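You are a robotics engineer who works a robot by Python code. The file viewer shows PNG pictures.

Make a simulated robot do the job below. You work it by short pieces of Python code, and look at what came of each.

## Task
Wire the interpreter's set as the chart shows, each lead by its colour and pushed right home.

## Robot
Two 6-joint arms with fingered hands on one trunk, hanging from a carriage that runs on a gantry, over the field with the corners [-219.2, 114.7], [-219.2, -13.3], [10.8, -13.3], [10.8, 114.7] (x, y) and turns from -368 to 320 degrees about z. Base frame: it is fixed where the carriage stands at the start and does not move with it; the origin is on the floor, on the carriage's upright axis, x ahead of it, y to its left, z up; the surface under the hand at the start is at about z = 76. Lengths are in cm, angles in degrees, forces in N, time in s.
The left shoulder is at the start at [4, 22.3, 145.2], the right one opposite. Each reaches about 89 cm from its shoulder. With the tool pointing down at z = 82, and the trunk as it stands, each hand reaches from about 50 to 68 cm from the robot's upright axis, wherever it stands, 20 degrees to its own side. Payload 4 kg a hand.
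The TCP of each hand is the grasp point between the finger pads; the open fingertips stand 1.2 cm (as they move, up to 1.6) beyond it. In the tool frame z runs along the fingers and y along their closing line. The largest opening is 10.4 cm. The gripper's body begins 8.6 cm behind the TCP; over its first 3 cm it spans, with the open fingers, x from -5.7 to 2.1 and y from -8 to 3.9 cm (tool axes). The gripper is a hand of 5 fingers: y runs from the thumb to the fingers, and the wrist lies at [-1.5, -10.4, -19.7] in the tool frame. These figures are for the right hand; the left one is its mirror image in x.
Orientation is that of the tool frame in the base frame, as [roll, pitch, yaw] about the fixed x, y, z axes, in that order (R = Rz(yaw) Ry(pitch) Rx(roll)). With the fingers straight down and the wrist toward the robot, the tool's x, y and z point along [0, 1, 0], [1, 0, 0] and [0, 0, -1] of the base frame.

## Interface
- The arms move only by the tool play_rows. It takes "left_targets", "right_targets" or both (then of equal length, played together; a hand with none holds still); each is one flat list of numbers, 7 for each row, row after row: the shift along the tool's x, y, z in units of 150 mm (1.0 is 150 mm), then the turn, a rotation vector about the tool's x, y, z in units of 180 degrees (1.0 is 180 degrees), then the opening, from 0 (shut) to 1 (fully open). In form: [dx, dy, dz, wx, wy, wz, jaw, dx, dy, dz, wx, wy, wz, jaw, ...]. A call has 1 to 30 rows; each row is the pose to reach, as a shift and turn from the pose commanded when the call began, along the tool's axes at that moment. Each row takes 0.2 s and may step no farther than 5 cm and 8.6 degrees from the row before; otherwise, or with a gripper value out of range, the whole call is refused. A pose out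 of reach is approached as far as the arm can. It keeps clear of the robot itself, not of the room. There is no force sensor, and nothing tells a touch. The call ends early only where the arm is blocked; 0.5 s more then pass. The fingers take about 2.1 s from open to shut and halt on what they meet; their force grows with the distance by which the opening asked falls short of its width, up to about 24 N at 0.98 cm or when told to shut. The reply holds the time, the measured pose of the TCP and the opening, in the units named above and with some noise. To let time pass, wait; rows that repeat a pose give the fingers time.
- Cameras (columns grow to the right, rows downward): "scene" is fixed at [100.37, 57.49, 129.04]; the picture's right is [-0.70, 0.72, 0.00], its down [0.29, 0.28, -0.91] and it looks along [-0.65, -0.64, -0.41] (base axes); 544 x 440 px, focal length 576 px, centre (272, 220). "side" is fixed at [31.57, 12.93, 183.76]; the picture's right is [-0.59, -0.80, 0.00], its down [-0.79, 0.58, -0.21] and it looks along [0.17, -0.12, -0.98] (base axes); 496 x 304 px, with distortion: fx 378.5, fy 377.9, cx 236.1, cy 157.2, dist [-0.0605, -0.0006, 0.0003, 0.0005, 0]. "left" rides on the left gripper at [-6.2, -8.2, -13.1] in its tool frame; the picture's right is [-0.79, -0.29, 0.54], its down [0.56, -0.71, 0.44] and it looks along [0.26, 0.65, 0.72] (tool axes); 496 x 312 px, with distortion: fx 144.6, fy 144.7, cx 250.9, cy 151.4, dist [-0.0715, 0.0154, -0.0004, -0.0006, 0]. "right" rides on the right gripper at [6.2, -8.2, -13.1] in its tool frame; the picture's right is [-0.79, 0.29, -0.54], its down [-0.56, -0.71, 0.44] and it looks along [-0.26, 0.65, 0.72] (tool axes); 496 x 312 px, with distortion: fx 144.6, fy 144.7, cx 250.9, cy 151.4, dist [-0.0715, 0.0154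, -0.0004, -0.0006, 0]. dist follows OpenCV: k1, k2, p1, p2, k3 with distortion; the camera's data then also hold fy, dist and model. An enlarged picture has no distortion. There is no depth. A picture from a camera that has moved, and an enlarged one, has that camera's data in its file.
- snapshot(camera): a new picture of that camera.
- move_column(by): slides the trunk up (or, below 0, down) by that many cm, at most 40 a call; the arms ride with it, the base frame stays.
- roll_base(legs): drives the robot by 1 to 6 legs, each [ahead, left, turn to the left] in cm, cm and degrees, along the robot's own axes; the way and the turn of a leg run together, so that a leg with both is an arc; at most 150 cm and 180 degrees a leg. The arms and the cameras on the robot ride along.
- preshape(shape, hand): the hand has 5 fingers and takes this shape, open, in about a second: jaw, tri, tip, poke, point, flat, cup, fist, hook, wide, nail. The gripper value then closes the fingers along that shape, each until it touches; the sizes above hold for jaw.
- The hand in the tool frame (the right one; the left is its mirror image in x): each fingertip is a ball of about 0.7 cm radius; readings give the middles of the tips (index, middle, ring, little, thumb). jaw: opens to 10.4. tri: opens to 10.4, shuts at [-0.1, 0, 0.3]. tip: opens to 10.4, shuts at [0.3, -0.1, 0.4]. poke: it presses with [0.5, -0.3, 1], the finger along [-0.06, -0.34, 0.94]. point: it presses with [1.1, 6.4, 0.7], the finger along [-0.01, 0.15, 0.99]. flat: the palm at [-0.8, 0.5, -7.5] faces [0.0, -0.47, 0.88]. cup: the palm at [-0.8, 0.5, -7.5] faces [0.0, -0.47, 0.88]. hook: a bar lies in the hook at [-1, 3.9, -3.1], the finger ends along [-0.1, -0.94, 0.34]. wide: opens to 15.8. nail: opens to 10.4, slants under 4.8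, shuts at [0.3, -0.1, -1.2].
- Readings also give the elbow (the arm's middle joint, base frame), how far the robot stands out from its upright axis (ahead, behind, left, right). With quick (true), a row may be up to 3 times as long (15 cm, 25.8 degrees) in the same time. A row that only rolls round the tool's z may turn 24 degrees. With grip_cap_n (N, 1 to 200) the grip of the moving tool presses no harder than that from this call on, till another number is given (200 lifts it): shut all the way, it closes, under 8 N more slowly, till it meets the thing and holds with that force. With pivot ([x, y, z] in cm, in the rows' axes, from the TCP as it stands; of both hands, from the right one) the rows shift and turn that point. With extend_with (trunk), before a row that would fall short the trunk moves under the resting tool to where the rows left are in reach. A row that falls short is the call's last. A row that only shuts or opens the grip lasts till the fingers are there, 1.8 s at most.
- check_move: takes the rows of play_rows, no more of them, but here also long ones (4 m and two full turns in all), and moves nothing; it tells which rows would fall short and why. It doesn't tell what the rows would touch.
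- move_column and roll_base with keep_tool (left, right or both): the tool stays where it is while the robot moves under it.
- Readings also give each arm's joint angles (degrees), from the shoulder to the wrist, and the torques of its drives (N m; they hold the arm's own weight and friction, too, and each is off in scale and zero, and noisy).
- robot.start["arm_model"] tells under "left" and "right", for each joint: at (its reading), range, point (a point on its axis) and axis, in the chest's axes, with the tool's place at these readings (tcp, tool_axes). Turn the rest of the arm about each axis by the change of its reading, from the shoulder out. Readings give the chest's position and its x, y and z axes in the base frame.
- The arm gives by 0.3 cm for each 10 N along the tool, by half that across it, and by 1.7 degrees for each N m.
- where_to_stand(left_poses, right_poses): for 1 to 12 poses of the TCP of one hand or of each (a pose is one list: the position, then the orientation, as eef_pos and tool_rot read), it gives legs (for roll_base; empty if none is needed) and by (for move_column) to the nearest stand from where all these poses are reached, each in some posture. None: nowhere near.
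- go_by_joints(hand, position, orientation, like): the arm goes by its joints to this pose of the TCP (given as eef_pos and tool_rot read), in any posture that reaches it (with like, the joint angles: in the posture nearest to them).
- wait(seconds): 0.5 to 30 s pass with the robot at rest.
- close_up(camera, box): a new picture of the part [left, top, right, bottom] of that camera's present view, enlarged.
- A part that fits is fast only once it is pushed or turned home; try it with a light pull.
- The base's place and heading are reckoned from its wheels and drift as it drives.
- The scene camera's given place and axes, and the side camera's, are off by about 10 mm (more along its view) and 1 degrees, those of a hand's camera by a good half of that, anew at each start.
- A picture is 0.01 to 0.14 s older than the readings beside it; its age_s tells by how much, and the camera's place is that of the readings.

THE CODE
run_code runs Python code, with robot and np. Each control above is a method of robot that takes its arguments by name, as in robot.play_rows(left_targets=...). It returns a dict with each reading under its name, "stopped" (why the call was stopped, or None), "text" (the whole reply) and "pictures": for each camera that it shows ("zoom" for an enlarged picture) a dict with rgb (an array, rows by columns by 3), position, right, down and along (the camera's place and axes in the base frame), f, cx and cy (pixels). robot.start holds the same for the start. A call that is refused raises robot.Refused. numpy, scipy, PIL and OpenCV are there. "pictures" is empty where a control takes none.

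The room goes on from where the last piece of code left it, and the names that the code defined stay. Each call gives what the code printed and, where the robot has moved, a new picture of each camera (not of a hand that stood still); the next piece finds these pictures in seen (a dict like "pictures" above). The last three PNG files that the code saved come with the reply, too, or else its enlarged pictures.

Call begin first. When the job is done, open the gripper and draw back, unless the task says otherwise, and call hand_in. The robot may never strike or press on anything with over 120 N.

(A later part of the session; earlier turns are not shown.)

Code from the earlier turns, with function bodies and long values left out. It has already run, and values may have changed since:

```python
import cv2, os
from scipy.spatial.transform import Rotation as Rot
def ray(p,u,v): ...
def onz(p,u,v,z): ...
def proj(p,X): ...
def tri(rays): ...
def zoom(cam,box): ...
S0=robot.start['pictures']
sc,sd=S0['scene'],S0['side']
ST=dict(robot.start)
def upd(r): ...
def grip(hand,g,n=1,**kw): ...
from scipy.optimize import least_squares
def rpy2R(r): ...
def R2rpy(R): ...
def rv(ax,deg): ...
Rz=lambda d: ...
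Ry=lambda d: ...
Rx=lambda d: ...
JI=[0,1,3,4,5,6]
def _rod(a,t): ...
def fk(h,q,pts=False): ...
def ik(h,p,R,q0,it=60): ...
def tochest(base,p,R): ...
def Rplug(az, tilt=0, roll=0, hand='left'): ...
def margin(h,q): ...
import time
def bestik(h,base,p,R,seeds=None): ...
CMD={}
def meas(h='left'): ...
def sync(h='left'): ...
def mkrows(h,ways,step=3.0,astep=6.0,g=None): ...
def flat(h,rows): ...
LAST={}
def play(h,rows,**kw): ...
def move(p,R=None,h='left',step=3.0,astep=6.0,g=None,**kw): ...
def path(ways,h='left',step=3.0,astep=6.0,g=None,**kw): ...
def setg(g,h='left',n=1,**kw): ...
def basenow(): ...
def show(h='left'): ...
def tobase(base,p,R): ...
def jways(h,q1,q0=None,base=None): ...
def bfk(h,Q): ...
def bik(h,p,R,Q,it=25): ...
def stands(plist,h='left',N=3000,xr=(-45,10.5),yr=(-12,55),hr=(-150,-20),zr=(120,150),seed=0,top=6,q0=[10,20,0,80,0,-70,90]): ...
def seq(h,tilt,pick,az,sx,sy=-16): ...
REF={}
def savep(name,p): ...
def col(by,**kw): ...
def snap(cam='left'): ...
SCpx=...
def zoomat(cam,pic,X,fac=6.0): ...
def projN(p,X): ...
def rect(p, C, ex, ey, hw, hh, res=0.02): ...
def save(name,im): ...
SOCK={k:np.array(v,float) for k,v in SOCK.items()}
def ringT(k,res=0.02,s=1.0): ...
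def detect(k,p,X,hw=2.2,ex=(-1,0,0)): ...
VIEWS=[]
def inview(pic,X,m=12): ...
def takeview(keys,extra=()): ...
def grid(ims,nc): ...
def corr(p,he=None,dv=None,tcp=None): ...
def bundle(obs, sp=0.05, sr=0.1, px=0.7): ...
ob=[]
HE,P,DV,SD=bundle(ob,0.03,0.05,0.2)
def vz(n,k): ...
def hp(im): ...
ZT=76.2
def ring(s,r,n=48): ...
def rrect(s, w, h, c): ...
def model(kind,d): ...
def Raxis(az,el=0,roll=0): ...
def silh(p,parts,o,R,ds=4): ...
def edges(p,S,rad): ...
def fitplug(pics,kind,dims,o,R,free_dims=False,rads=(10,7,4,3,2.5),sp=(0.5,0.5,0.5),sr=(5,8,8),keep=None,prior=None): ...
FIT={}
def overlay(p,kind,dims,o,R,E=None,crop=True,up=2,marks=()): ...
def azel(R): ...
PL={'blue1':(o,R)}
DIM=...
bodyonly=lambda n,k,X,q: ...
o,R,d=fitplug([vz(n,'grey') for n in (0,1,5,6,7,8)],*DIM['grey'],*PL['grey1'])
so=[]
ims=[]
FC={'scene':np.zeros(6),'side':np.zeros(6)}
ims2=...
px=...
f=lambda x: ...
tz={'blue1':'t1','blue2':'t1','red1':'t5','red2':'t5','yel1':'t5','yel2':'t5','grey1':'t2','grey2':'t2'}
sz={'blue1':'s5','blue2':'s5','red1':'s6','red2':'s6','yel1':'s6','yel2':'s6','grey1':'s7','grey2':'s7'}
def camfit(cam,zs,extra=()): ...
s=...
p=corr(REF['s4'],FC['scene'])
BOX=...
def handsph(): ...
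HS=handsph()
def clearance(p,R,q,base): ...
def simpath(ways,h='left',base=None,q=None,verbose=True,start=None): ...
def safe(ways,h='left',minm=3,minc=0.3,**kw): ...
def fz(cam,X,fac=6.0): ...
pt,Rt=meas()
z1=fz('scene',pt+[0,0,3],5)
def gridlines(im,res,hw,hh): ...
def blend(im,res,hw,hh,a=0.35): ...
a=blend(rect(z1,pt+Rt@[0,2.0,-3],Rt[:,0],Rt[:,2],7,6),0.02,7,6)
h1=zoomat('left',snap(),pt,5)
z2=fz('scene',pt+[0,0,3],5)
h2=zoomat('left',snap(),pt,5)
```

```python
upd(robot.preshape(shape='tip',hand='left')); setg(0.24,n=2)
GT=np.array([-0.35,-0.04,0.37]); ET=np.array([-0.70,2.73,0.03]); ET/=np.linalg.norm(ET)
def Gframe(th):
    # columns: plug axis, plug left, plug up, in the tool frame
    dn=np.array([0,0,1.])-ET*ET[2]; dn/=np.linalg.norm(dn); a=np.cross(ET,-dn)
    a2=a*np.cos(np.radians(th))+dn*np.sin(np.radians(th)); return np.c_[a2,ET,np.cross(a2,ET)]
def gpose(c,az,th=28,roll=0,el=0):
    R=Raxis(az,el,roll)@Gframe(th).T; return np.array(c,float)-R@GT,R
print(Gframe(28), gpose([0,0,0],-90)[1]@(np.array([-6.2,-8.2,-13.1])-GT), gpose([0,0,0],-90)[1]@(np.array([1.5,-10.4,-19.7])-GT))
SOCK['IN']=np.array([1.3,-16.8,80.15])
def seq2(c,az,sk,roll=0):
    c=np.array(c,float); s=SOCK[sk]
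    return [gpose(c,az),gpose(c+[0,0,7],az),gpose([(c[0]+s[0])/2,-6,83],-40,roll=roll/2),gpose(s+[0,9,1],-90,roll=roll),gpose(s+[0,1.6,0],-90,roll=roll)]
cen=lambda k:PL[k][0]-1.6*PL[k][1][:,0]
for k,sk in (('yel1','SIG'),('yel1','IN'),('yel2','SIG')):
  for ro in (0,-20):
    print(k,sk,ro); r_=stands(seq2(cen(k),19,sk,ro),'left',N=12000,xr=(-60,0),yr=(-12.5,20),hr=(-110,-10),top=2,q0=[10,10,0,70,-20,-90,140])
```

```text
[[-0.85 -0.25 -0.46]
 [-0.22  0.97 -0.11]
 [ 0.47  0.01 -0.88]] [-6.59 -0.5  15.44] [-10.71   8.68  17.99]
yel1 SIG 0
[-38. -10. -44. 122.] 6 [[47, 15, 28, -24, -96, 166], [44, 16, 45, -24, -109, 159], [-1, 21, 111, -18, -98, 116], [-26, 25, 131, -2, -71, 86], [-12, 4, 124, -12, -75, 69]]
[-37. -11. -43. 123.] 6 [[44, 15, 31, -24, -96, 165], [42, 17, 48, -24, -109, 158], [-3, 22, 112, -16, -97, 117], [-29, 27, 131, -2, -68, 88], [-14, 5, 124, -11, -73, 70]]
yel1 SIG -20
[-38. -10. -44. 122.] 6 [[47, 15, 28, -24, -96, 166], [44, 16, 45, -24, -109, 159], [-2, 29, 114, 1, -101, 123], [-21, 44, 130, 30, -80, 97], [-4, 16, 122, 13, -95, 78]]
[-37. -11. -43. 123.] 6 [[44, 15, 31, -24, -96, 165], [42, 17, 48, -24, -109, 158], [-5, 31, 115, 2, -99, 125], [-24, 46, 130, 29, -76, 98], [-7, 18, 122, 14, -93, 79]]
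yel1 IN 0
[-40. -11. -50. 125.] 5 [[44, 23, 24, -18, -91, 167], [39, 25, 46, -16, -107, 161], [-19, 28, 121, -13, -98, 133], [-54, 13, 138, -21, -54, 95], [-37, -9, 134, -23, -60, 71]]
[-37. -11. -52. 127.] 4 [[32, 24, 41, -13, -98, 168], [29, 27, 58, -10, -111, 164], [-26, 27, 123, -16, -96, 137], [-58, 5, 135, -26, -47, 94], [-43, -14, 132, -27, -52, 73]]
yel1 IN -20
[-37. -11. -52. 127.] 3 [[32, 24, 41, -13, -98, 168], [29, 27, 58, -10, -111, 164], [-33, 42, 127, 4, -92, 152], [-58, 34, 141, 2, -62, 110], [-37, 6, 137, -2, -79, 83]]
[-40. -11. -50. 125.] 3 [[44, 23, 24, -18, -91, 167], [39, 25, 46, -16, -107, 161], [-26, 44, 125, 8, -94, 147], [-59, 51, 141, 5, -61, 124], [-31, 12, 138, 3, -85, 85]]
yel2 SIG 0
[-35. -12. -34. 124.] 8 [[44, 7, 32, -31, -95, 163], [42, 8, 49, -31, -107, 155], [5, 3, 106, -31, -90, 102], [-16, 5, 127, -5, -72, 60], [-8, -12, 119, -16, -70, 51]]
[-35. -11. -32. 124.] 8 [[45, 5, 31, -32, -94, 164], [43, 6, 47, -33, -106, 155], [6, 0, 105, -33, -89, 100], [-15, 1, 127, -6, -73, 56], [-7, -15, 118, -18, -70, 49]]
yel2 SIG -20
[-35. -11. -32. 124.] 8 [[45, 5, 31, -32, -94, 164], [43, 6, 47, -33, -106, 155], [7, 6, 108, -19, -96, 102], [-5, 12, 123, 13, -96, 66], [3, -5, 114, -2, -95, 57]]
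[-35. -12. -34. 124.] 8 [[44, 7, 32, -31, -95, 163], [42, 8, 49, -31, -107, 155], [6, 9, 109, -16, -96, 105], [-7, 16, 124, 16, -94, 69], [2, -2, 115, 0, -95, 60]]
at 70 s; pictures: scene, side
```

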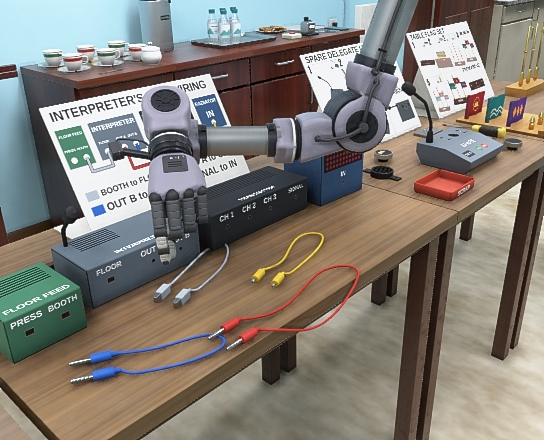

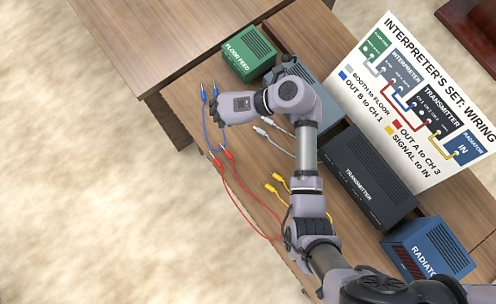

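```python
scc=corr(sc,FC['scene'])
def ony(p,u,v,y): o,d=ray(p,u,v); return o+d*(y-o[1])/d[1]
for n,b,t in [('spare sign',(418,128),(386,37)),('flag sign',(422,112),(404,32)),('chart',(250,172),(210,74)),('mic',(430,150),(408,86)),('flags',(490,133),(497,95)),('poles',(530,92),(530,20))]:
    B=onz(scc,*b,ZT); print(n,B,[ony(scc,*t,B[1]+dy) for dy in(0,-8,-14)])
def seqcheck(base,sq,q0=[10,10,0,70,-20,-90,140]):
    q,e=ik('left',*tochest(base,*sq[0]),q0)
    for a,b in zip(sq[:-1],sq[1:]): mm,me,q=simpath([b],base=base,q=q,start=a)
for base in [(-35,-11,-40,125),(-33,-12,-38,128)]:
    print(base); seqcheck(base,seq2(cen('yel1'),19,'SIG',-10))
```

```text
spare sign [-58.64 -32.92  76.2 ] [array([-37.44, -32.92, 106.27]), array([-49.65, -40.92, 104.25]), array([-58.8 , -46.92, 102.74])]
flag sign [-76.29 -41.96  76.2 ] [array([-60.98, -41.96, 104.36]), array([-73.97, -49.96, 102.37]), array([-83.71, -55.96, 100.88])]
chart [  3.38 -45.24  76.2 ] [array([ 14.59, -45.24, 103.15]), array([  7.92, -53.24, 101.13]), array([  2.91, -59.24,  99.62])]
mic [-41.91 -19.05  76.2 ] [array([-27.46, -19.05,  96.68]), array([-40.84, -27.05,  93.29]), array([-50.87, -33.05,  90.75])]
flags [-67.7  -13.49  76.2 ] [array([-68.79, -13.49,  87.62]), array([-87.9 , -21.49,  82.94]), array([-102.23,  -27.49,   79.42])]
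poles [-127.63  -25.45   76.2 ] [array([-116.14,  -25.45,  103.62]), array([-137.06,  -33.45,  101.17]), array([-152.76,  -39.45,   99.32])]
(-35, -11, -40, 125)
sim: margin 7.5 err 0.01 q [  41.   11.   47.  -27. -107.  160.] clear (3.3, 'fore', 'rad')
sim: margin 6.8 err 0.0 q [ -2.  15. 111. -17. -95. 113.] clear (2.2, 'fore', 'rad')
sim: margin 15.3 err 0.0 q [-21.  20. 129.   7. -78.  77.] clear (3.1, 'wrist2', 'rad')
sim: margin 17.5 err 0.0 q [ -9.   0. 121.  -6. -81.  64.] clear (-3.2, 'fore', 'mic2')
(-33, -12, -38, 128)
sim: margin 5.8 err 0.01 q [  38.    9.   48.  -28. -105.  161.] clear (3.3, 'hand', 'table')
sim: margin 9.5 err 0.0 q [ -4.  11. 109. -21. -89. 112.] clear (0.9, 'elbow', 'mic2')
sim: margin 18.3 err 0.0 q [-23.  14. 126.   4. -73.  72.] clear (2.7, 'elbow', 'mic2')
sim: margin 19.4 err 0.0 q [-12.  -4. 118.  -8. -75.  61.] clear (-4.2, 'fore', 'mic2')
at 70 s; pictures: none, as the robot has not moved
```

```python
BOX['mic2']=([-46,-30,70],[-20,-12,99]); BOX['signs']=([-100,-60,70],[-25,-30,107]); BOX['stuff']=([-60,-60,70],[-8,2,83]); BOX['flags']=([-130,-30,70],[-58,-5,100])
def bclear(Bs,P,A):
    BR=Rot.from_euler('z',Bs[:,2:3],degrees=True).as_matrix(); Pw=np.einsum('nij,nkj->nki',BR,P)+Bs[:,None,[0,1,3]]; ax=np.einsum('nij,nj->ni',BR,A[:,3])
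    w=Pw[:,3]+ax*((Pw[:,4]-Pw[:,3])*ax).sum(1)[:,None]; d=np.full(len(Bs),99.)
    for c,r_ in [(Pw[:,2],6.5),(w,4.6)]+[(Pw[:,3]+(w-Pw[:,3])*t,4.5 if t<0.3 else 3.5) for t in(-0.2,0,0.25,0.5,0.75)]:
        for lo,hi in BOX.values(): d=np.minimum(d,np.linalg.norm(np.maximum(0,np.maximum(np.array(lo)-c,c-np.array(hi))),axis=1)-r_)
    return d
def stands(plist,h='left',N=12000,xr=(-60,10.5),yr=(-12.5,45),hr=(-150,-10),zr=(122,150),seed=0,top=3,q0=[10,10,0,70,-20,-90,140],near=None,rounds=3):
    rng=np.random.default_rng(seed); lo=np.array([xr[0],yr[0],hr[0],zr[0]]); hi=np.array([xr[1],yr[1],hr[1],zr[1]])
    Bs=rng.uniform(lo,hi,(N,4))
    for rd in range(rounds):
        Q=np.tile(np.array(q0,float),(len(Bs),1)); sc_=np.full(len(Bs),999.); Qs=[]; cl=sc_.copy(); mgs=sc_.copy()
        for p,R in plist:
            BR=Rot.from_euler('z',Bs[:,2:3],degrees=True).as_matrix().transpose(0,2,1)
            Q,err,mg,sv,P=bik(h,np.einsum('nij,nj->ni',BR,np.array(p,float)-Bs[:,[0,1,3]]),BR@R,Q)
            cl=np.minimum(cl,bclear(Bs,P,bfk(h,Q)[3])); mgs=np.minimum(mgs,mg)
            sc_=np.minimum(sc_,np.where(err<0.2,np.minimum(np.minimum(mg,sv*5),cl*4),-err)); Qs.append(Q.copy())
            k=sc_>-8; Bs,Q,sc_,cl,mgs=Bs[k],Q[k],sc_[k],cl[k],mgs[k]; Qs=[x[k] for x in Qs]
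            if not len(sc_): print('none'); return None
        key=sc_ if near is None else np.minimum(sc_,18)-0.08*np.linalg.norm(Bs-np.array(near),axis=1)
        o=np.argsort(-key)
        if rd<rounds-1: Bs=np.clip(np.repeat(Bs[o[:30]],60,0)+rng.normal(0,1,(len(o[:30])*60,4))*np.array([3,3,5,2.5])/(rd+1),lo,hi)
    for i in o[:top]: print(np.round(Bs[i]),'score',round(sc_[i]),'mg',round(mgs[i]),'cl',round(cl[i],1),[np.round(x[i][JI]).astype(int).tolist() for x in (Qs[0],Qs[-1])])
    return Bs[o[0]]
for k,sk in (('yel1','SIG'),('yel1','IN'),('yel2','SIG')):
    print(k,sk); stands(seq2(cen(k),19,sk,-10),top=2)
print('pick only'); stands(seq2(cen('yel1'),19,'SIG',-10)[:3],top=2)
print('ins only'); stands(seq2(cen('yel1'),19,'SIG',-10)[2:]+seq2(cen('yel1'),19,'IN',-10)[3:],top=2,q0=[0,20,0,100,0,-70,90])
```

```text
yel1 SIG
[-33. -12. -39. 126.] score 6 mg 6 cl 1.6 [[40, 9, 36, -27, -96, 166], [-12, -2, 122, -7, -80, 62]]
[-34. -12. -39. 125.] score 6 mg 6 cl 1.5 [[40, 10, 36, -27, -97, 166], [-12, -1, 122, -6, -81, 63]]
yel1 IN
[-39. -12. -51. 126.] score 5 mg 5 cl 2.8 [[40, 24, 27, -16, -91, 167], [-38, 5, 136, -10, -70, 81]]
[-39. -12. -51. 126.] score 5 mg 5 cl 2.8 [[38, 25, 31, -15, -92, 167], [-39, 4, 136, -11, -70, 81]]
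yel2 SIG
[-32. -12. -32. 127.] score 8 mg 8 cl 1.9 [[37, 5, 39, -32, -95, 164], [-9, -12, 118, -11, -78, 52]]
[-31. -12. -33. 128.] score 8 mg 8 cl 1.9 [[35, 5, 41, -31, -95, 164], [-11, -12, 117, -12, -75, 52]]
pick only
[-40. -11. -48. 123.] score 7 mg 7 cl 2.4 [[46, 21, 27, -20, -93, 165], [-10, 39, 114, 3, -96, 132]]
[-41. -10. -52. 122.] score 7 mg 7 cl 2.5 [[47, 25, 23, -18, -92, 165], [-18, 51, 116, 13, -93, 145]]
ins only
[-54.   6. -90. 145.] score 16 mg 16 cl 4.0 [[-16, 44, 43, 18, -46, 156], [-36, 30, 82, -10, -38, 143]]
[ -49.   36. -106.  136.] score 16 mg 17 cl 4.0 [[2, 50, 39, 22, -67, 155], [-15, 39, 83, 8, -64, 140]]
at 70 s; pictures: none, as the robot has not moved
```

```python
def relpose(Bto,pose,Bfrom=None):
    return tobase(Bfrom or basenow(),*tochest(Bto,*pose))
def drive(B,keep=None):
    b=basenow(); d=Rz(b[2]).T@np.array([B[0]-b[0],B[1]-b[1],0]); th=B[2]-b[2]; legs=[]
    if np.hypot(d[0],d[1])>0.3: legs.append([float(d[0]),float(d[1]),0])
    if abs(th)>0.5: legs.append([0,0,float(th)])
    kw={'keep_tool':keep} if keep else {}
    if B[3]>b[3]+0.5: col(B[3]-b[3],**kw)
    if legs:
        r=upd(robot.roll_base(legs=legs,**kw)); sync('left'); sync('right')
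    b=basenow()
    if B[3]<b[3]-0.5: col(B[3]-b[3],**kw)
    print('base',np.array(basenow()))
B2=(-39,-12,-51,126)
V=gpose([22,-2,90],-75,roll=-10)
safe([relpose(B2,V)])
drive(B2); show(); print(ST['left_elbow'],ST['right_elbow'],ST['right_eef_pos'])
```

```text
sim: margin 5.9 err 19.3 q [-46.  80. 138.  35. -65. 139.] clear (11.6, 'cam', 'mic')
NOT MOVED
STOPPED: the arm was blocked; the commanded pose is now the measured one
base [-38.6  -12.15 -50.78 131.12]
left pos [ 25.52 -18.37  87.64] rpy [160.3, 0.5, 132.8] dcmd [0. 0. 0.] gap 2.32 q [12.2, 4.8, 0.0, 81.7, -52.3, -94.3, 88.6] chest [-38.6  -12.15 -50.78 131.12]
[-10.23, -7.18, 98.3] [-76.83, -53.78, 125.12] [-41.49, -89.89, 134.72]
at 75 s; pictures: scene, right, left, side
```

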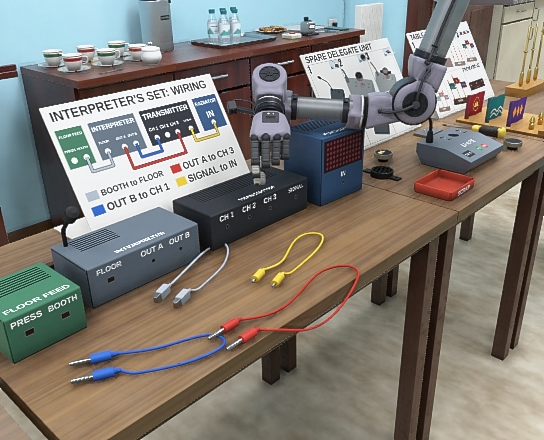

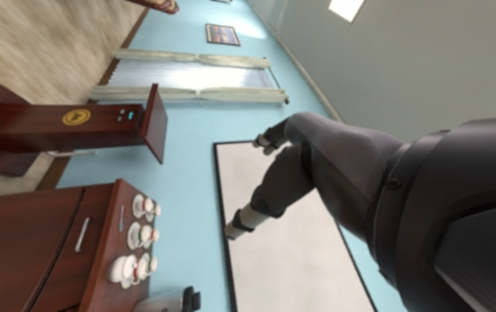

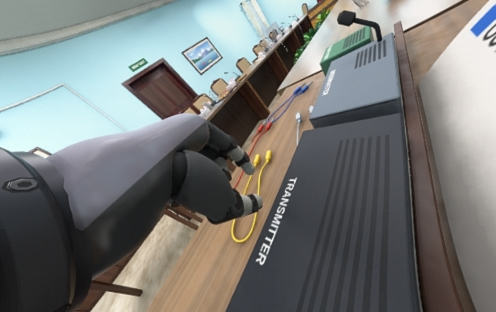

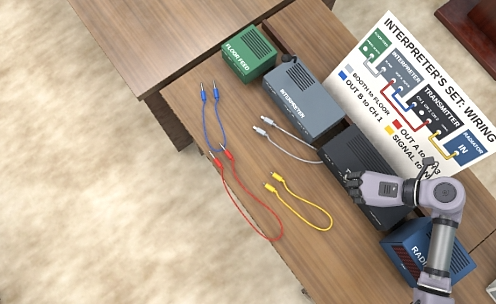

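```python
print(ST['left_joint torques'], clearance(*meas(),np.array(ST['left_joint angles']),basenow()))
col(12); show()
a=zoom('scene',[280,110,380,210]); b=zoom('scene',[195,165,315,255])
save('a',np.hstack([REF['s4']['rgb'],a['rgb'],cv2.absdiff(a['rgb'],REF['s4']['rgb'])]))
save('b',np.hstack([REF['s3']['rgb'],b['rgb'],cv2.absdiff(b['rgb'],REF['s3']['rgb'])]))
```

```text
[11.97, 2.56, -0.5, 6.4, -2.11, 0.12, -0.05] (-1.7, 'fore', 'rad')
left pos [ 25.53 -18.42  99.7 ] rpy [160.3, 0.5, 132.8] dcmd [0. 0. 0.] gap 2.32 q [12.2, 4.7, 0.0, 81.9, -52.3, -94.4, 88.5] chest [-38.71 -12.11 -50.77 142.9 ]
at 77 s; pictures: scene, right, left, side, a.png, b.png
```

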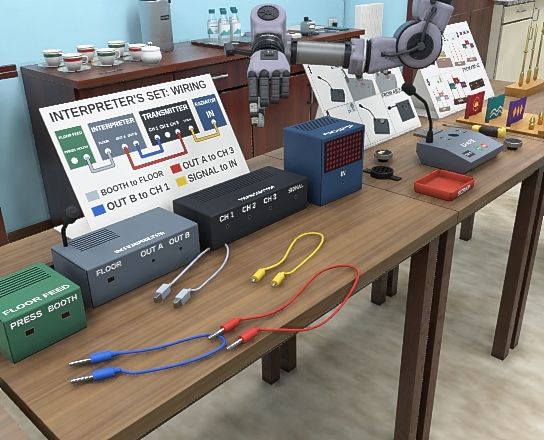

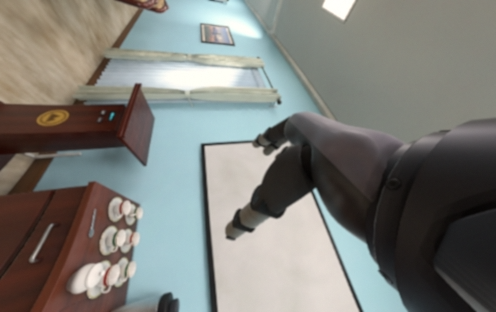

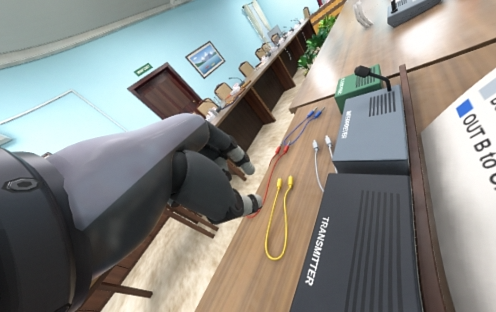

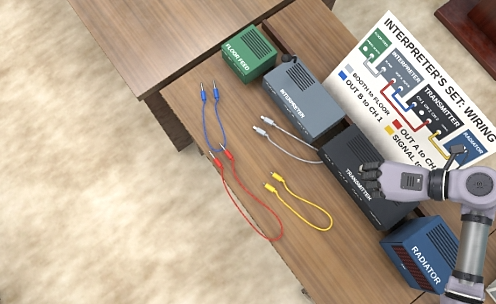

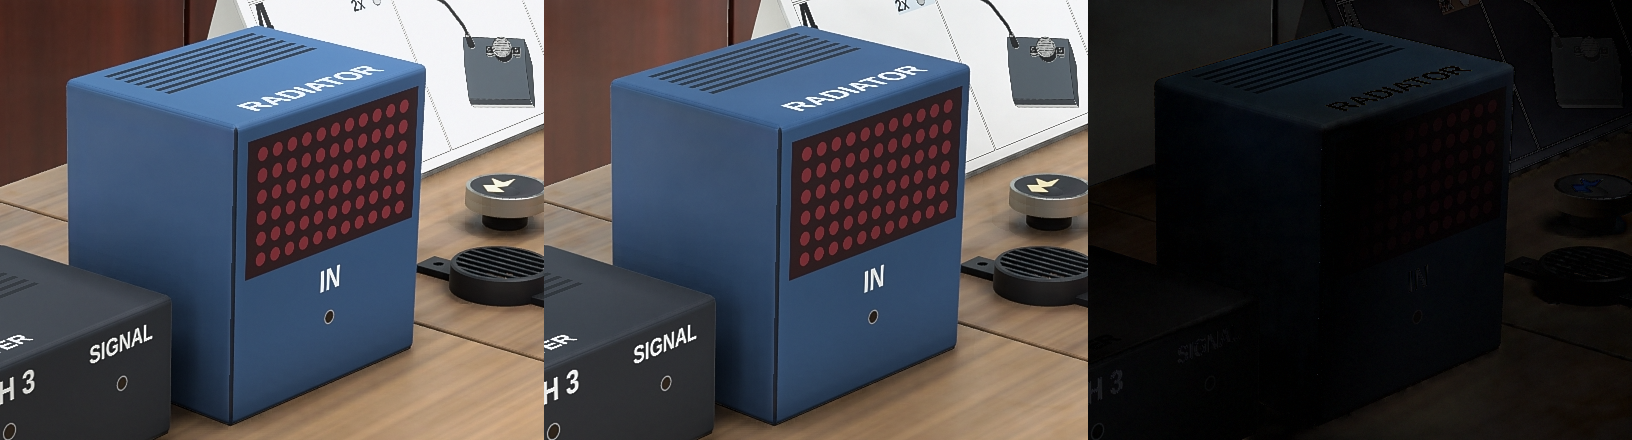

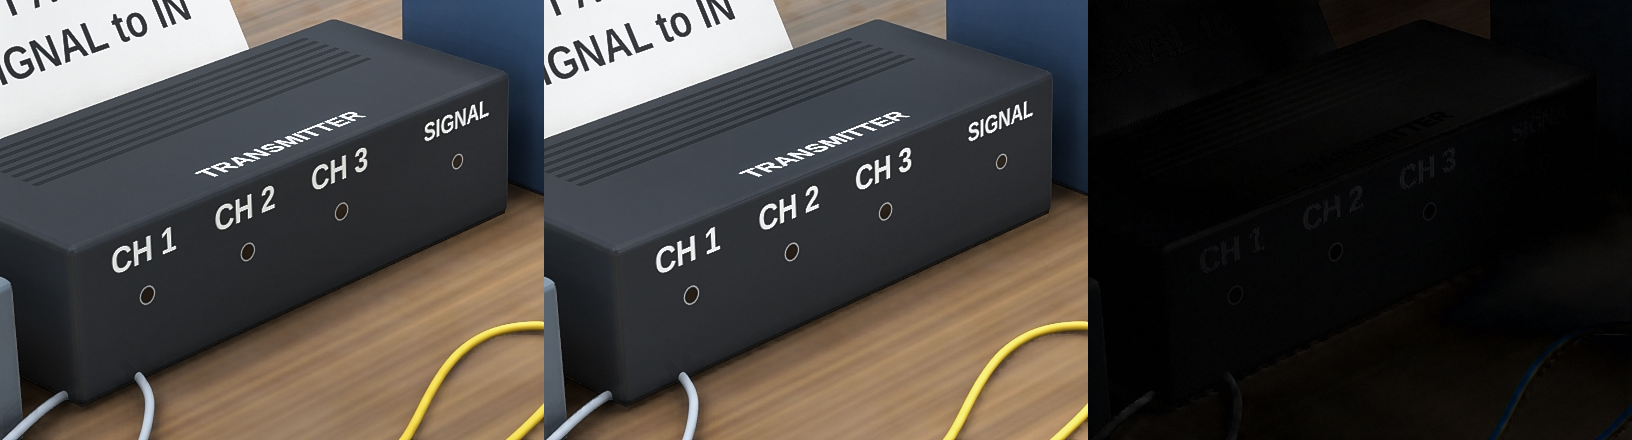

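```python
class Abort(Exception): pass
def safe(ways,h='left',minm=2.5,minc=0.3,**kw):
    mm,me,q=simpath(ways,h)
    if me>0.3 or mm<minm or LAST['cl'][0]<minc: raise Abort('not moved')
    if not path(ways,h,**kw): raise Abort('short')
    return True
def basecheck(Bs,keep=False):
    q=np.array(ST['left_joint angles'],float); b0=np.array(basenow()); cl=(99,); mm=999; P0=meas()
    for B in Bs:
        B=np.array(B,float)
        for t in np.linspace(0,1,12):
            b=b0+(B-b0)*t
            if keep:
                q,e=ik('left',*tochest(b,*P0),q); mm=min(mm,margin('left',q) if e<0.3 else -e)
            cl=min(cl,clearance(*tobase(b,*fk('left',q)),q,b))
            p=tobase(b,*fk('left',q))[0]
            if not keep and p[2]<88: cl=min(cl,(round(p[2]-(85 if p[1]<-12 else 79),1),'tcp','low'))
        b0=B
    print('basecheck',cl,mm); return cl[0],mm
def col(by,chk=True,**kw):
    if chk:
        b=np.array(basenow()); c,mm=basecheck([b+[0,0,0,by]],'keep_tool' in kw)
        if c<0.5 or mm<2: raise Abort('column')
    r=upd(robot.move_column(by=float(by),**kw)); sync('left'); sync('right')
    if r.get('stopped'): raise Abort('column stopped')
    return r
def drive(B,keep=False,turnfirst=False):
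    b=np.array(basenow()); zt=max(B[3],b[3]); kw={'keep_tool':'left'} if keep else {}
    mid=[b[0],b[1],B[2],zt] if turnfirst else [B[0],B[1],b[2],zt]
    c,mm=basecheck([[b[0],b[1],b[2],zt],mid,[B[0],B[1],B[2],zt],B],keep)
    if c<0.8 or mm<2: raise Abort('drive')
    if B[3]>b[3]+0.5: col(B[3]-b[3],False,**kw)
    d=Rz(B[2] if turnfirst else b[2]).T@np.array([B[0]-b[0],B[1]-b[1],0]); th=B[2]-b[2]; legs=[]
    if np.hypot(d[0],d[1])>0.3: legs.append([float(d[0]),float(d[1]),0])
    if abs(th)>0.5: legs.append([0,0,float(th)])
    if turnfirst: legs=legs[::-1]
    if legs:
        r=upd(robot.roll_base(legs=legs,**kw)); sync('left'); sync('right')
        if r.get('stopped'): raise Abort('drive stopped')
    b=basenow()
    if B[3]<b[3]-0.5: col(B[3]-b[3],True,**kw)
    print('base',np.array(basenow()))
def up(pose,dz): return (pose[0]+np.array([0,0,dz]),pose[1])
dz=basenow()[3]-126
V=gpose([20,-4,83],-75,roll=0)
safe([up(gpose([24,-10,84],-50),dz),up(V,dz)])
col(-dz); show(); print(ST['left_elbow'])
```

```text
sim: margin 4.7 err 2.16 q [-61.  75. 123. -10. -58. 164.] clear (4.0, 'wrist2', 'chart')
Traceback (most recent call last):
  File "code31", line 47, in <module>
    safe([up(gpose([24,-10,84],-50),dz),up(V,dz)])
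    ~~~~^^^^^^^^^^^^^^^^^^^^^^^^^^^^^^^^^^^^^^^^^^
  File "code31", line 5, in safe
    if me>0.3 or mm<minm or LAST['cl'][0]<minc: raise Abort('not moved')
                                                ^^^^^^^^^^^^^^^^^^^^^^^^
Abort: not moved
at 77 s; pictures: none, as the robot has not moved
```

```python
def feas(base,azs,z,xs,ys,roll=0,th=28):
    for az in azs:
        P=[gpose([x,y,z],az,th,roll) for y in ys for x in xs]; B=Rz(base[2])
        pc=np.array([B.T@(p-np.array([base[0],base[1],base[3]])) for p,R in P]); Rc=np.array([B.T@R for p,R in P])
        Q,err,mg,sv,PP=bik('left',pc,Rc,np.tile([0,20,0,100,-10,-70,100.],(len(P),1)),50)
        print('az',az,'z',z,'x:',list(xs)); M=np.where(err<0.2,mg,-1).reshape(len(ys),-1).round().astype(int)
        for y,m in zip(ys,M): print('   y',y,m)
b=basenow(); feas((b[0],b[1],b[2],126),(-90,-60,-20),82,range(0,45,5),(0,-5,-10,-15))
```

```text
az -90 z 82 x: [0, 5, 10, 15, 20, 25, 30, 35, 40]
   y 0 [-1 -1 -1 -1 -1 -1 -1 -1 35]
   y -5 [ 0 -1 -1 -1 -1 -1 -1 31 48]
   y -10 [ 5  8 12 18 20 26 36 47 59]
   y -15 [ 7  9 13 18 24 31 39 49 61]
az -60 z 82 x: [0, 5, 10, 15, 20, 25, 30, 35, 40]
   y 0 [ 2  5  5 -1 -1 -1 -1 25 44]
   y -5 [ 8  9 11 15 20 27 35 44 53]
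   y -10 [ 2 11 14 18 23 29 37 44 48]
   y -15 [-1  7 18 22 27 33 36 40 45]
az -20 z 82 x: [0, 5, 10, 15, 20, 25, 30, 35, 40]
   y 0 [11 12 10  8 10 13 17 21 26]
   y -5 [ 2 16 10  7  7 10 13 18 24]
   y -10 [-1  8 11  8  7  9 13 17 24]
   y -15 [-1  2 12  9  8 10 13 18 25]
at 77 s; pictures: none, as the robot has not moved
```

```python
V=gpose([32,-7,84],-70)
safe([up(V,dz)]); col(-dz); show(); print(ST['left_elbow'])
VIEWS_A=VIEWS; VIEWS=[]
KEYS=['OUTA','OUTB','CH1','CH2','CH3','SIG','IN']
for c,az,th,ro in [([32,-7,84],-80,32,0),([24,-8,83],-85,35,0),([16,-8,82],-85,35,0)]:
    safe([gpose(c,az,th,ro)]); v=takeview(KEYS,[('yel',[38.5,-4,77])]); print(list(v['z']))
save('a',np.hstack([v['pic']['rgb'] for v in VIEWS]))
```

```text
sim: margin 21.5 err 0.01 q [-30.  62. 108.  12. -59. 131.] clear (5.0, 'wrist2', 'chart')
basecheck (np.float64(5.0), 'tcp', 'low') 999
left pos [31.76 -6.62 84.11] rpy [-173.3, 27.2, 125.8] dcmd [0. 0. 0.] gap 2.32 q [-29.9, 61.0, 0.0, 107.8, 11.1, -58.7, 130.2] chest [-38.68 -12.15 -50.77 126.34]
[0.9, 22.27, 110.15]
sim: margin 17.1 err 0.02 q [-48.  79. 103.   2. -36. 155.] clear (7.7, 'hand', 'table')
['OUTA', 'OUTB', 'CH1', 'CH2', 'CH3', 'yel']
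sim: margin 0.0 err 1.09 q [-59.  80. 110. -19. -37. 172.] clear (6.3, 'hand', 'table')
Traceback (most recent call last):
  File "code33", line 7, in <module>
    safe([gpose(c,az,th,ro)]); v=takeview(KEYS,[('yel',[38.5,-4,77])]); print(list(v['z']))
    ~~~~^^^^^^^^^^^^^^^^^^^^^
  File "code31", line 5, in safe
    if me>0.3 or mm<minm or LAST['cl'][0]<minc: raise Abort('not moved')
                                                ^^^^^^^^^^^^^^^^^^^^^^^^
Abort: not moved
at 82 s; pictures: scene, right, left, side, 184_zoom.png, 185_zoom.png, 186_zoom.png
```

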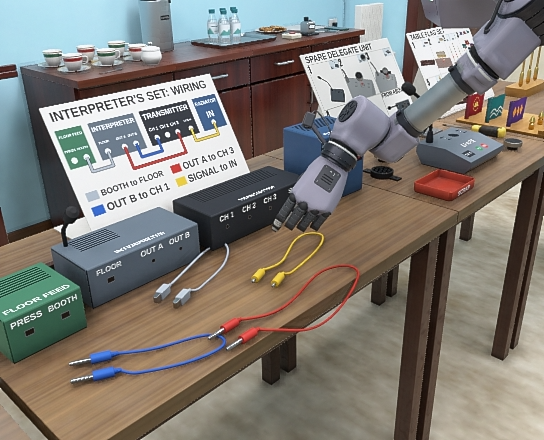

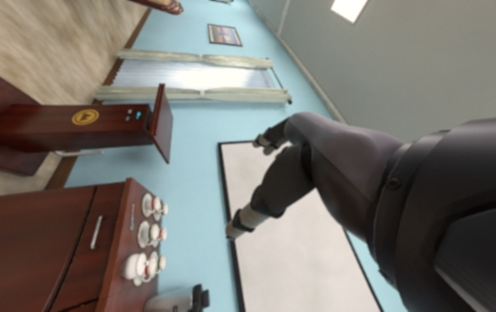

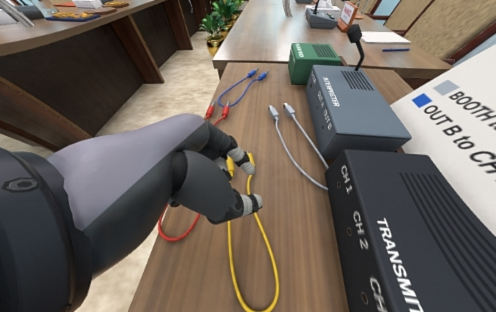

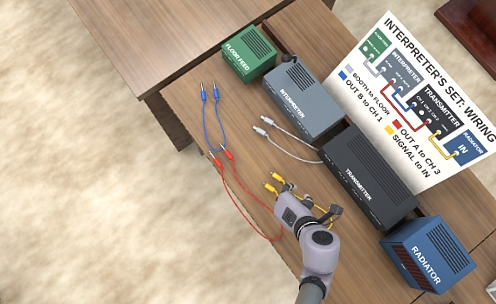

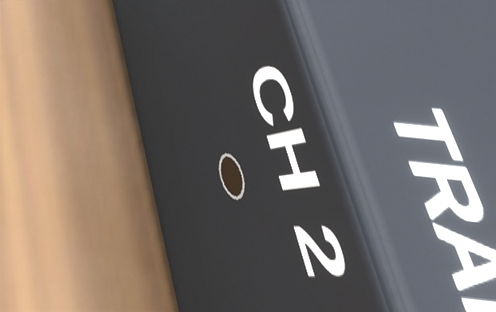

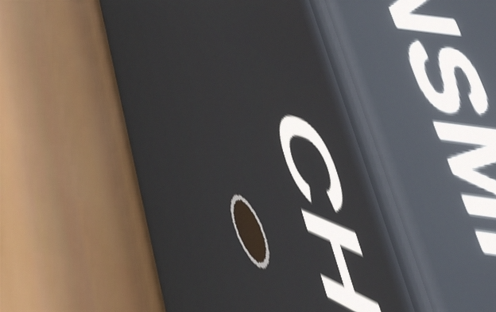

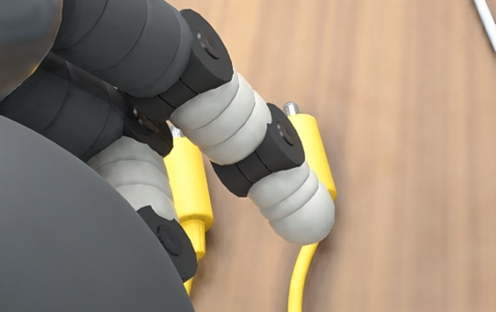

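```python
WS={0:np.zeros(4),1:np.zeros(4)}; STAND=1
def Wap(w,p,R):
    D=Rz(w[3]); c=np.array([35.,-15,0]); return D@(p-c)+c+w[:3],D@R
def rawmeas(h='left'): return np.array(ST[h+'_eef_pos'],float),rpy2R(ST[h+'_tool_rot'])
def meas(h='left'): return Wap(WS[STAND],*rawmeas(h))
def basenow():
    p,R=Wap(WS[STAND],np.array(ST['chest position'],float),np.array(ST['chest axes']).T)
    return (p[0],p[1],np.degrees(np.arctan2(R[1,0],R[0,0])),p[2])
def setW(w):
    old=WS[STAND].copy(); c=np.array([35.,-15,0])
    for h in CMD:
        p,R=CMD[h]; D=Rz(old[3]).T; CMD[h]=Wap(w,D@(p-c-old[:3])+c,D@R)
    WS[STAND]=np.array(w,float)
def wpic(p,w,he=None,dv=None,tcp=None):
    q=corr(p,he,dv,tcp); pos,A=Wap(w,q['position'],np.c_[q['right'],q['down'],q['along']]); q['position']=pos; q['right'],q['down'],q['along']=A.T; return q
def hpic(p): return wpic(p,WS[STAND])
def hz(X,fac=6.0,pic=None):
    pic=pic or snap(); return hpic(zoomat('left',hpic(pic),X,fac))
strip=lambda p:{a:b for a,b in p.items() if a!='rgb'}
GV=[{'stand':0,'tcp':v['pose'][0],'obs':[(k,strip(v['z'][k]),uv) for n2,k,_,uv in ob if n2==n]} for n,v in enumerate(VIEWS_A)]
SCO=[]
for k,z_ in [('PRESS','s1'),('BOOTH','s1'),('FLOOR','s2'),('OUTA','s2'),('OUTB','s2'),('CH1','s3'),('CH2','s3'),('CH3','s3'),('SIG','s3'),('IN','s4')]:
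    s,uv,im,scl=detect(k,corr(REF[z_],FC['scene']),SOCK[k],hw=1.6); SCO.append((k,strip(REF[z_]),uv)); print(k,round(s,2),end=' ')
FACE={k:0.0 for k in SOCK}; FACE['IN']=-3.5; FACE['BOOTH']=FACE['PRESS']=1.7
DET=[]
def look(keys,hw=1.9,thr=0.62):
    pic=snap(); v={'stand':STAND,'tcp':rawmeas()[0],'obs':[]}; LAST['pic']=pic
    for k in keys:
        P=hpic(pic); d=P['position']-SOCK[k]
        if inview(P,SOCK[k],6) and d[1]/np.linalg.norm(d)>0.1:
            z_=zoomat('left',P,SOCK[k]); s,uv,im,scl=detect(k,hpic(z_),SOCK[k],hw,Rz(FACE[k])@[-1,0,0]); DET.append(im)
            print(k,round(s,2),end=' ')
            if s>thr: v['obs'].append((k,strip(z_),uv))
    print(); GV.append(v); return v
def gbundle(full=True):
    global HE
    keys=sorted(SOCK); V=[v for v in GV if v['obs']]; sts=sorted({v['stand'] for v in V}-{0}); nv=len(V)
    i1=12; i2=i1+4*len(sts); i3=i2+3*len(keys); X0=np.array([SOCK[k] for k in keys])
    def res(x):
        he=x[:6]; fc=x[6:12]; ws=dict(zip(sts,x[i1:i2].reshape(-1,4))); ws[0]=np.zeros(4); P=dict(zip(keys,x[i2:i3].reshape(-1,3))); dv=x[i3:].reshape(nv,6); r=[]
        for v,d in zip(V,dv):
            c=wpic(v['obs'][0][1],ws[v['stand']],he,d,v['tcp'])
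            for k,p,uv in v['obs']:
                c['f'],c['cx'],c['cy']=p['f'],p['cx'],p['cy']; r.append((projN(c,P[k])-uv)/0.3)
        c=corr(SCO[0][1],fc)
        for k,p,uv in SCO:
            c['f'],c['cx'],c['cy']=p['f'],p['cx'],p['cy']; r.append((projN(c,P[k])-uv)/0.6)
        w=x[i1:i2].reshape(-1,4)
        return np.r_[np.concatenate(r),(dv[:,:3]/0.035).ravel(),(dv[:,3:]/0.06).ravel(),he/0.6,(fc-FC0)/np.array([.5,.5,.5,.15,.15,.15]),(w/np.array([2,2,0.05,2])).ravel(),((x[i2:i3].reshape(-1,3)-X0)/1.5).ravel()]
    x0=np.r_[HE,FC['scene'],np.ravel([WS[s] for s in sts]),X0.ravel(),np.ravel([v.get('dv',np.zeros(6)) for v in V])]
    s=least_squares(res,x0,loss='soft_l1',f_scale=2,max_nfev=12); x=s.x
    sdv=np.sqrt(np.diag(np.linalg.inv(s.jac.T@s.jac)))
    HE=x[:6]; FC['scene']=x[6:12]
    for st,w in zip(sts,x[i1:i2].reshape(-1,4)):
        if st==STAND: setW(w)
        else: WS[st]=w
    for k,X in zip(keys,x[i2:i3].reshape(-1,3)): SOCK[k]=X
    for v,d in zip(V,x[i3:].reshape(nv,6)): v['dv']=d
    n=2*sum(len(v['obs']) for v in V)
    print('he',HE,'sd',sdv[:6],'\nscene',FC['scene'],'W',WS[STAND],'rms',np.sqrt(np.mean(s.fun[:n]**2))*0.3,'max',abs(s.fun[:n]).max()*0.3,'scene res',abs(s.fun[n:n+2*len(SCO)]).max()*0.6)
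    for k,e in zip(keys,sdv[i2:i3].reshape(-1,3)): print('  ',k,SOCK[k],e)
FC0=FC['scene'].copy()
def tryview(pose,keys,minc=1.5):
    mm,me,q=simpath([pose],verbose=False)
    if me>0.3 or mm<4 or LAST['cl'][0]<minc or q[1]>78: print('skip',round(mm),round(me,1),LAST['cl'],round(q[1])); return False
    safe([pose]); look(keys); return True
DET=[]; look(KEYS)
for c,az,th,ro in [([34,-8,83],-95,30,8),([24,-11,82],-90,35,8),([16,-10,82],-90,30,8),([8,-9,82],-80,33,8),([3,-9,82],-85,28,8),([8,-10,83],-95,28,5)]:
    tryview(gpose(c,az,th,ro),KEYS)
save('a',grid([cv2.resize(i,None,fx=.8,fy=.8) for i in DET],10))
```

```text
PRESS 0.87 BOOTH 0.85 FLOOR 0.85 OUTA 0.9 OUTB 0.92 CH1 0.92 CH2 0.92 CH3 0.91 SIG 0.85 IN 0.77 OUTA 0.7 OUTB 0.8 CH1 0.92 CH2 0.93 CH3 0.93 
skip 0 12.1 (7.1, 'hand', 'table') 99
sim: margin 22.8 err 0.0 q [-40.  52. 110. -15. -38. 131.] clear (5.5, 'hand', 'table')
OUTA 0.5 OUTB 0.54 CH1 0.79 CH2 0.88 CH3 0.92 SIG 0.91 
sim: margin 20.0 err 0.01 q [-46.  42. 122. -21. -49. 124.] clear (5.1, 'cam', 'rad')
OUTA 0.41 OUTB 0.43 CH1 0.62 CH2 0.74 CH3 0.87 SIG 0.95 
sim: margin 15.8 err 0.0 q [-50.  18. 128. -35. -50. 118.] clear (5.2, 'cam', 'rad')
OUTA 0.1 OUTB 0.11 CH1 0.41 CH2 0.59 CH3 0.71 SIG 0.86 IN 0.89 
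sim: margin 11.8 err 0.0 q [-52.   4. 132. -37. -47. 100.] clear (4.8, 'cam', 'rad')
OUTA 0.13 OUTB 0.12 CH1 0.14 CH2 0.12 CH3 0.56 SIG 0.74 IN 0.84 
sim: margin 11.0 err 0.0 q [-52.  32. 132. -22. -51. 109.] clear (5.4, 'cam', 'rad')
OUTA 0.09 OUTB 0.17 CH1 0.49 CH2 0.58 CH3 0.68 SIG 0.84 IN 0.82
at 88 s; pictures: scene, left, side, a.png
```

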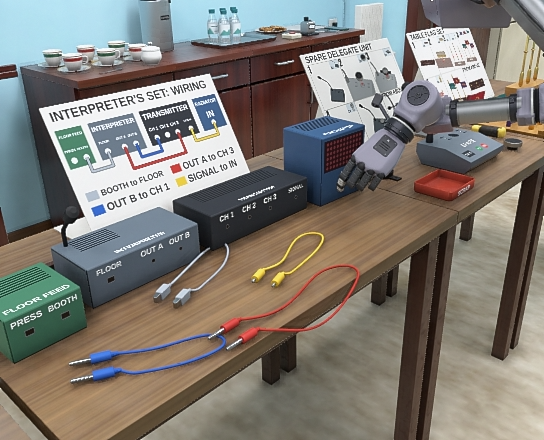

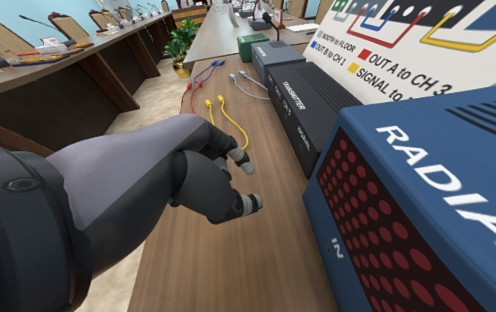

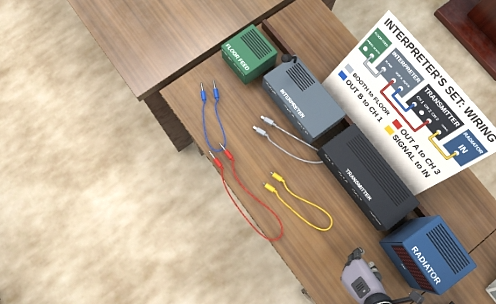

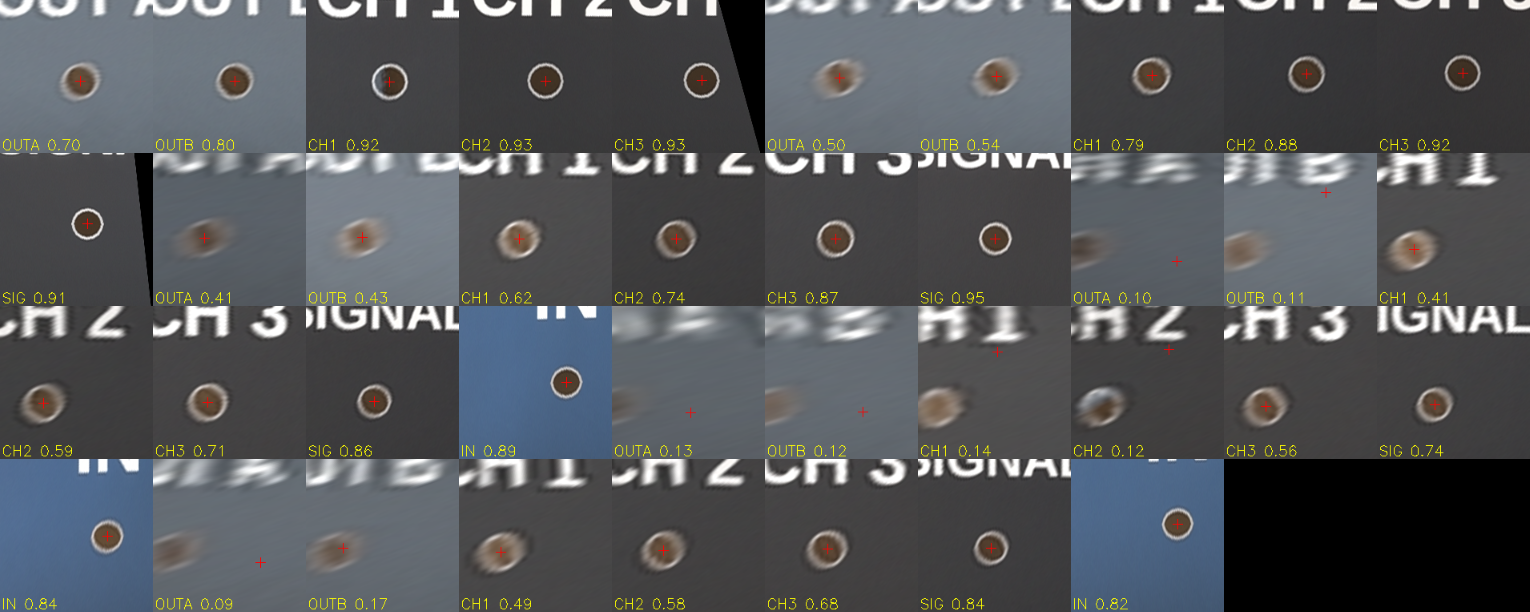

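```python
t0=time.time(); gbundle(); print(time.time()-t0)
for v in GV[9:]: print(v.get('dv'))
show()
```

```text
he [ 0.25 -0.31 -0.07  0.59  0.17  0.64] sd [0.07 0.07 0.06 0.08 0.09 0.1 ] 
scene [ 0.01 -0.13  0.36 -1.35 -0.12  1.37] W [ 0.26 -0.1  -0.07 -0.01] rms 0.569237986934036 max 2.6766551740474824 scene res 2.168298949581981
   BOOTH [ 70.62 -15.19  80.23] [0.06 0.07 0.08]
   CH1 [ 34.54 -19.2   80.27] [0.06 0.07 0.08]
   CH2 [ 28.6  -19.21  80.22] [0.07 0.07 0.08]
   CH3 [ 22.63 -19.19  80.17] [0.08 0.07 0.08]
   FLOOR [ 60.47 -19.09  80.16] [0.05 0.07 0.08]
   IN [  0.9  -16.92  80.12] [0.09 0.1  0.12]
   OUTA [ 52.   -19.12  80.13] [0.05 0.07 0.08]
   OUTB [ 46.02 -19.13  80.11] [0.05 0.07 0.08]
   PRESS [ 76.19 -15.03  80.27] [0.07 0.08 0.09]
   SIG [ 14.7  -19.18  80.08] [0.08 0.08 0.08]
3.0850532054901123
[ 0.02  0.03  0.02 -0.   -0.02  0.01]
[ 0.01  0.1  -0.09  0.02 -0.01 -0.02]
[-0.05 -0.02 -0.02  0.    0.   -0.02]
[ 0.09 -0.1   0.02 -0.01 -0.01 -0.02]
[ 0.07 -0.07  0.05 -0.01 -0.   -0.  ]
[ 0.07 -0.02 -0.04  0.01 -0.   -0.02]
left pos [  8.3  -10.08  83.1 ] rpy [-178.1, 28.2, 99.7] dcmd [ 0.06 -0.48  0.01] gap 2.32 q [-50.6, 29.9, 0.0, 132.9, -20.6, -52.9, 106.8] chest [-38.41 -12.11 -50.78 126.2 ]
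at 88 s; pictures: none, as the robot has not moved
```

```python
print(LAST['r']['text'][:200]); print(LAST['r']['left_eef_pos'],LAST['r']['left_joint angles'])
r=upd(robot.wait(seconds=1)); show()
for v in GV:
    if v['obs']: print(v['stand'],[(k,np.round(projN(wpic(p,WS[v['stand']],HE,v['dv'],v['tcp']),SOCK[k])-uv,1).tolist()) for k,p,uv in v['obs']], v['obs'][0][1]['age_s'])
c=[(k,np.round(projN(corr(p,FC['scene']),SOCK[k])-uv,1).tolist()) for k,p,uv in SCO]; print(c)
safe([gpose([8,-10,83],-95,28,5)]); show()
```

```text
clock: 87.7
left_eef_pos: [8.04, -9.99, 83.17]
left_tool_rot: [-178.1, 28.2, 99.7]
left_finger_gap: 2.32
left_shape: tip
left_fingertips: [[-0.8, 1.82, 0.39], [1.05, -0.42, -4.71], [2.6, -0.66, -5.54]
[8.04, -9.99, 83.17] [-50.6, 29.9, 0.0, 132.9, -20.6, -52.9, 106.8]
left pos [  8.32 -10.05  83.12] rpy [-178.4, 28.3, 99.6] dcmd [ 0.08 -0.45  0.03] gap 2.32 q [-50.5, 29.6, 0.0, 132.9, -20.8, -52.9, 106.6] chest [-38.39 -12.09 -50.78 126.2 ]
0 [('BOOTH', [-0.2, 1.0]), ('FLOOR', [-0.4, 0.5]), ('OUTA', [0.1, 0.0]), ('OUTB', [0.1, -0.1])] 0.015
0 [('PRESS', [-0.1, 0.1]), ('BOOTH', [0.2, 0.0]), ('FLOOR', [0.1, 0.3]), ('OUTA', [0.1, 0.4]), ('OUTB', [-0.1, 0.5])] 0.028
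0 [('PRESS', [-0.2, 0.2]), ('BOOTH', [-0.1, 0.3]), ('FLOOR', [0.4, 1.1])] 0.024
0 [('BOOTH', [0.2, 0.2])] 0.019
0 [('BOOTH', [0.2, -0.1]), ('FLOOR', [0.1, 0.3]), ('OUTA', [-0.3, 0.2])] 0.03
0 [('BOOTH', [-0.8, 0.0]), ('FLOOR', [-0.3, 0.3]), ('OUTA', [-0.0, 0.4]), ('OUTB', [0.1, 0.5]), ('CH1', [0.3, 0.6])] 0.023
0 [('FLOOR', [-0.1, 0.4]), ('OUTA', [-0.0, 0.5]), ('OUTB', [0.2, 0.1]), ('CH1', [0.1, 1.0])] 0.035
0 [('FLOOR', [-0.1, -0.2]), ('OUTA', [0.3, 0.0]), ('OUTB', [-0.0, 0.3]), ('CH1', [-0.4, 0.5])] 0.03
0 [('BOOTH', [-0.1, 0.6]), ('FLOOR', [-0.2, 0.2]), ('OUTA', [0.1, 0.0]), ('OUTB', [-0.1, -0.1])] 0.024
1 [('OUTA', [-0.3, -0.4]), ('OUTB', [-0.5, -0.4]), ('CH1', [-0.1, 0.4]), ('CH2', [0.1, -0.7]), ('CH3', [-0.1, -0.9])] 0.043
1 [('CH1', [0.2, -0.1]), ('CH2', [0.2, -0.7]), ('CH3', [-0.3, -0.9]), ('SIG', [-1.6, -1.3])] 0.022
1 [('CH2', [-0.1, -0.1]), ('CH3', [-0.2, -0.6]), ('SIG', [-0.1, -0.5])] 0.035
1 [('CH3', [1.2, 0.3]), ('SIG', [0.8, -0.4]), ('IN', [0.0, 2.7])] 0.032
1 [('SIG', [1.5, -0.1]), ('IN', [0.3, -0.1])] 0.029
1 [('CH3', [0.8, 0.0]), ('SIG', [0.2, -0.9]), ('IN', [-0.6, 1.9])] 0.026
[('PRESS', [0.4, -0.5]), ('BOOTH', [-0.1, -0.1]), ('FLOOR', [-0.6, 0.6]), ('OUTA', [-0.4, 0.5]), ('OUTB', [-0.2, 0.4]), ('CH1', [0.1, 0.4]), ('CH2', [-0.3, 0.2]), ('CH3', [0.1, -0.2]), ('SIG', [0.1, -0.1]), ('IN', [2.2, -2.1])]
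sim: margin 11.3 err 0.0 q [-52.  31. 133. -22. -51. 109.] clear (6.1, 'cam', 'rad')
left pos [ 8.01 -9.77 83.24] rpy [-178.4, 28.2, 99.6] dcmd [ 0.03 -0.26  0.09] gap 2.32 q [-51.1, 29.5, 0.0, 133.2, -21.3, -52.8, 106.8] chest [-38.4  -12.07 -50.79 126.2 ]
at 89 s; pictures: scene, side
```

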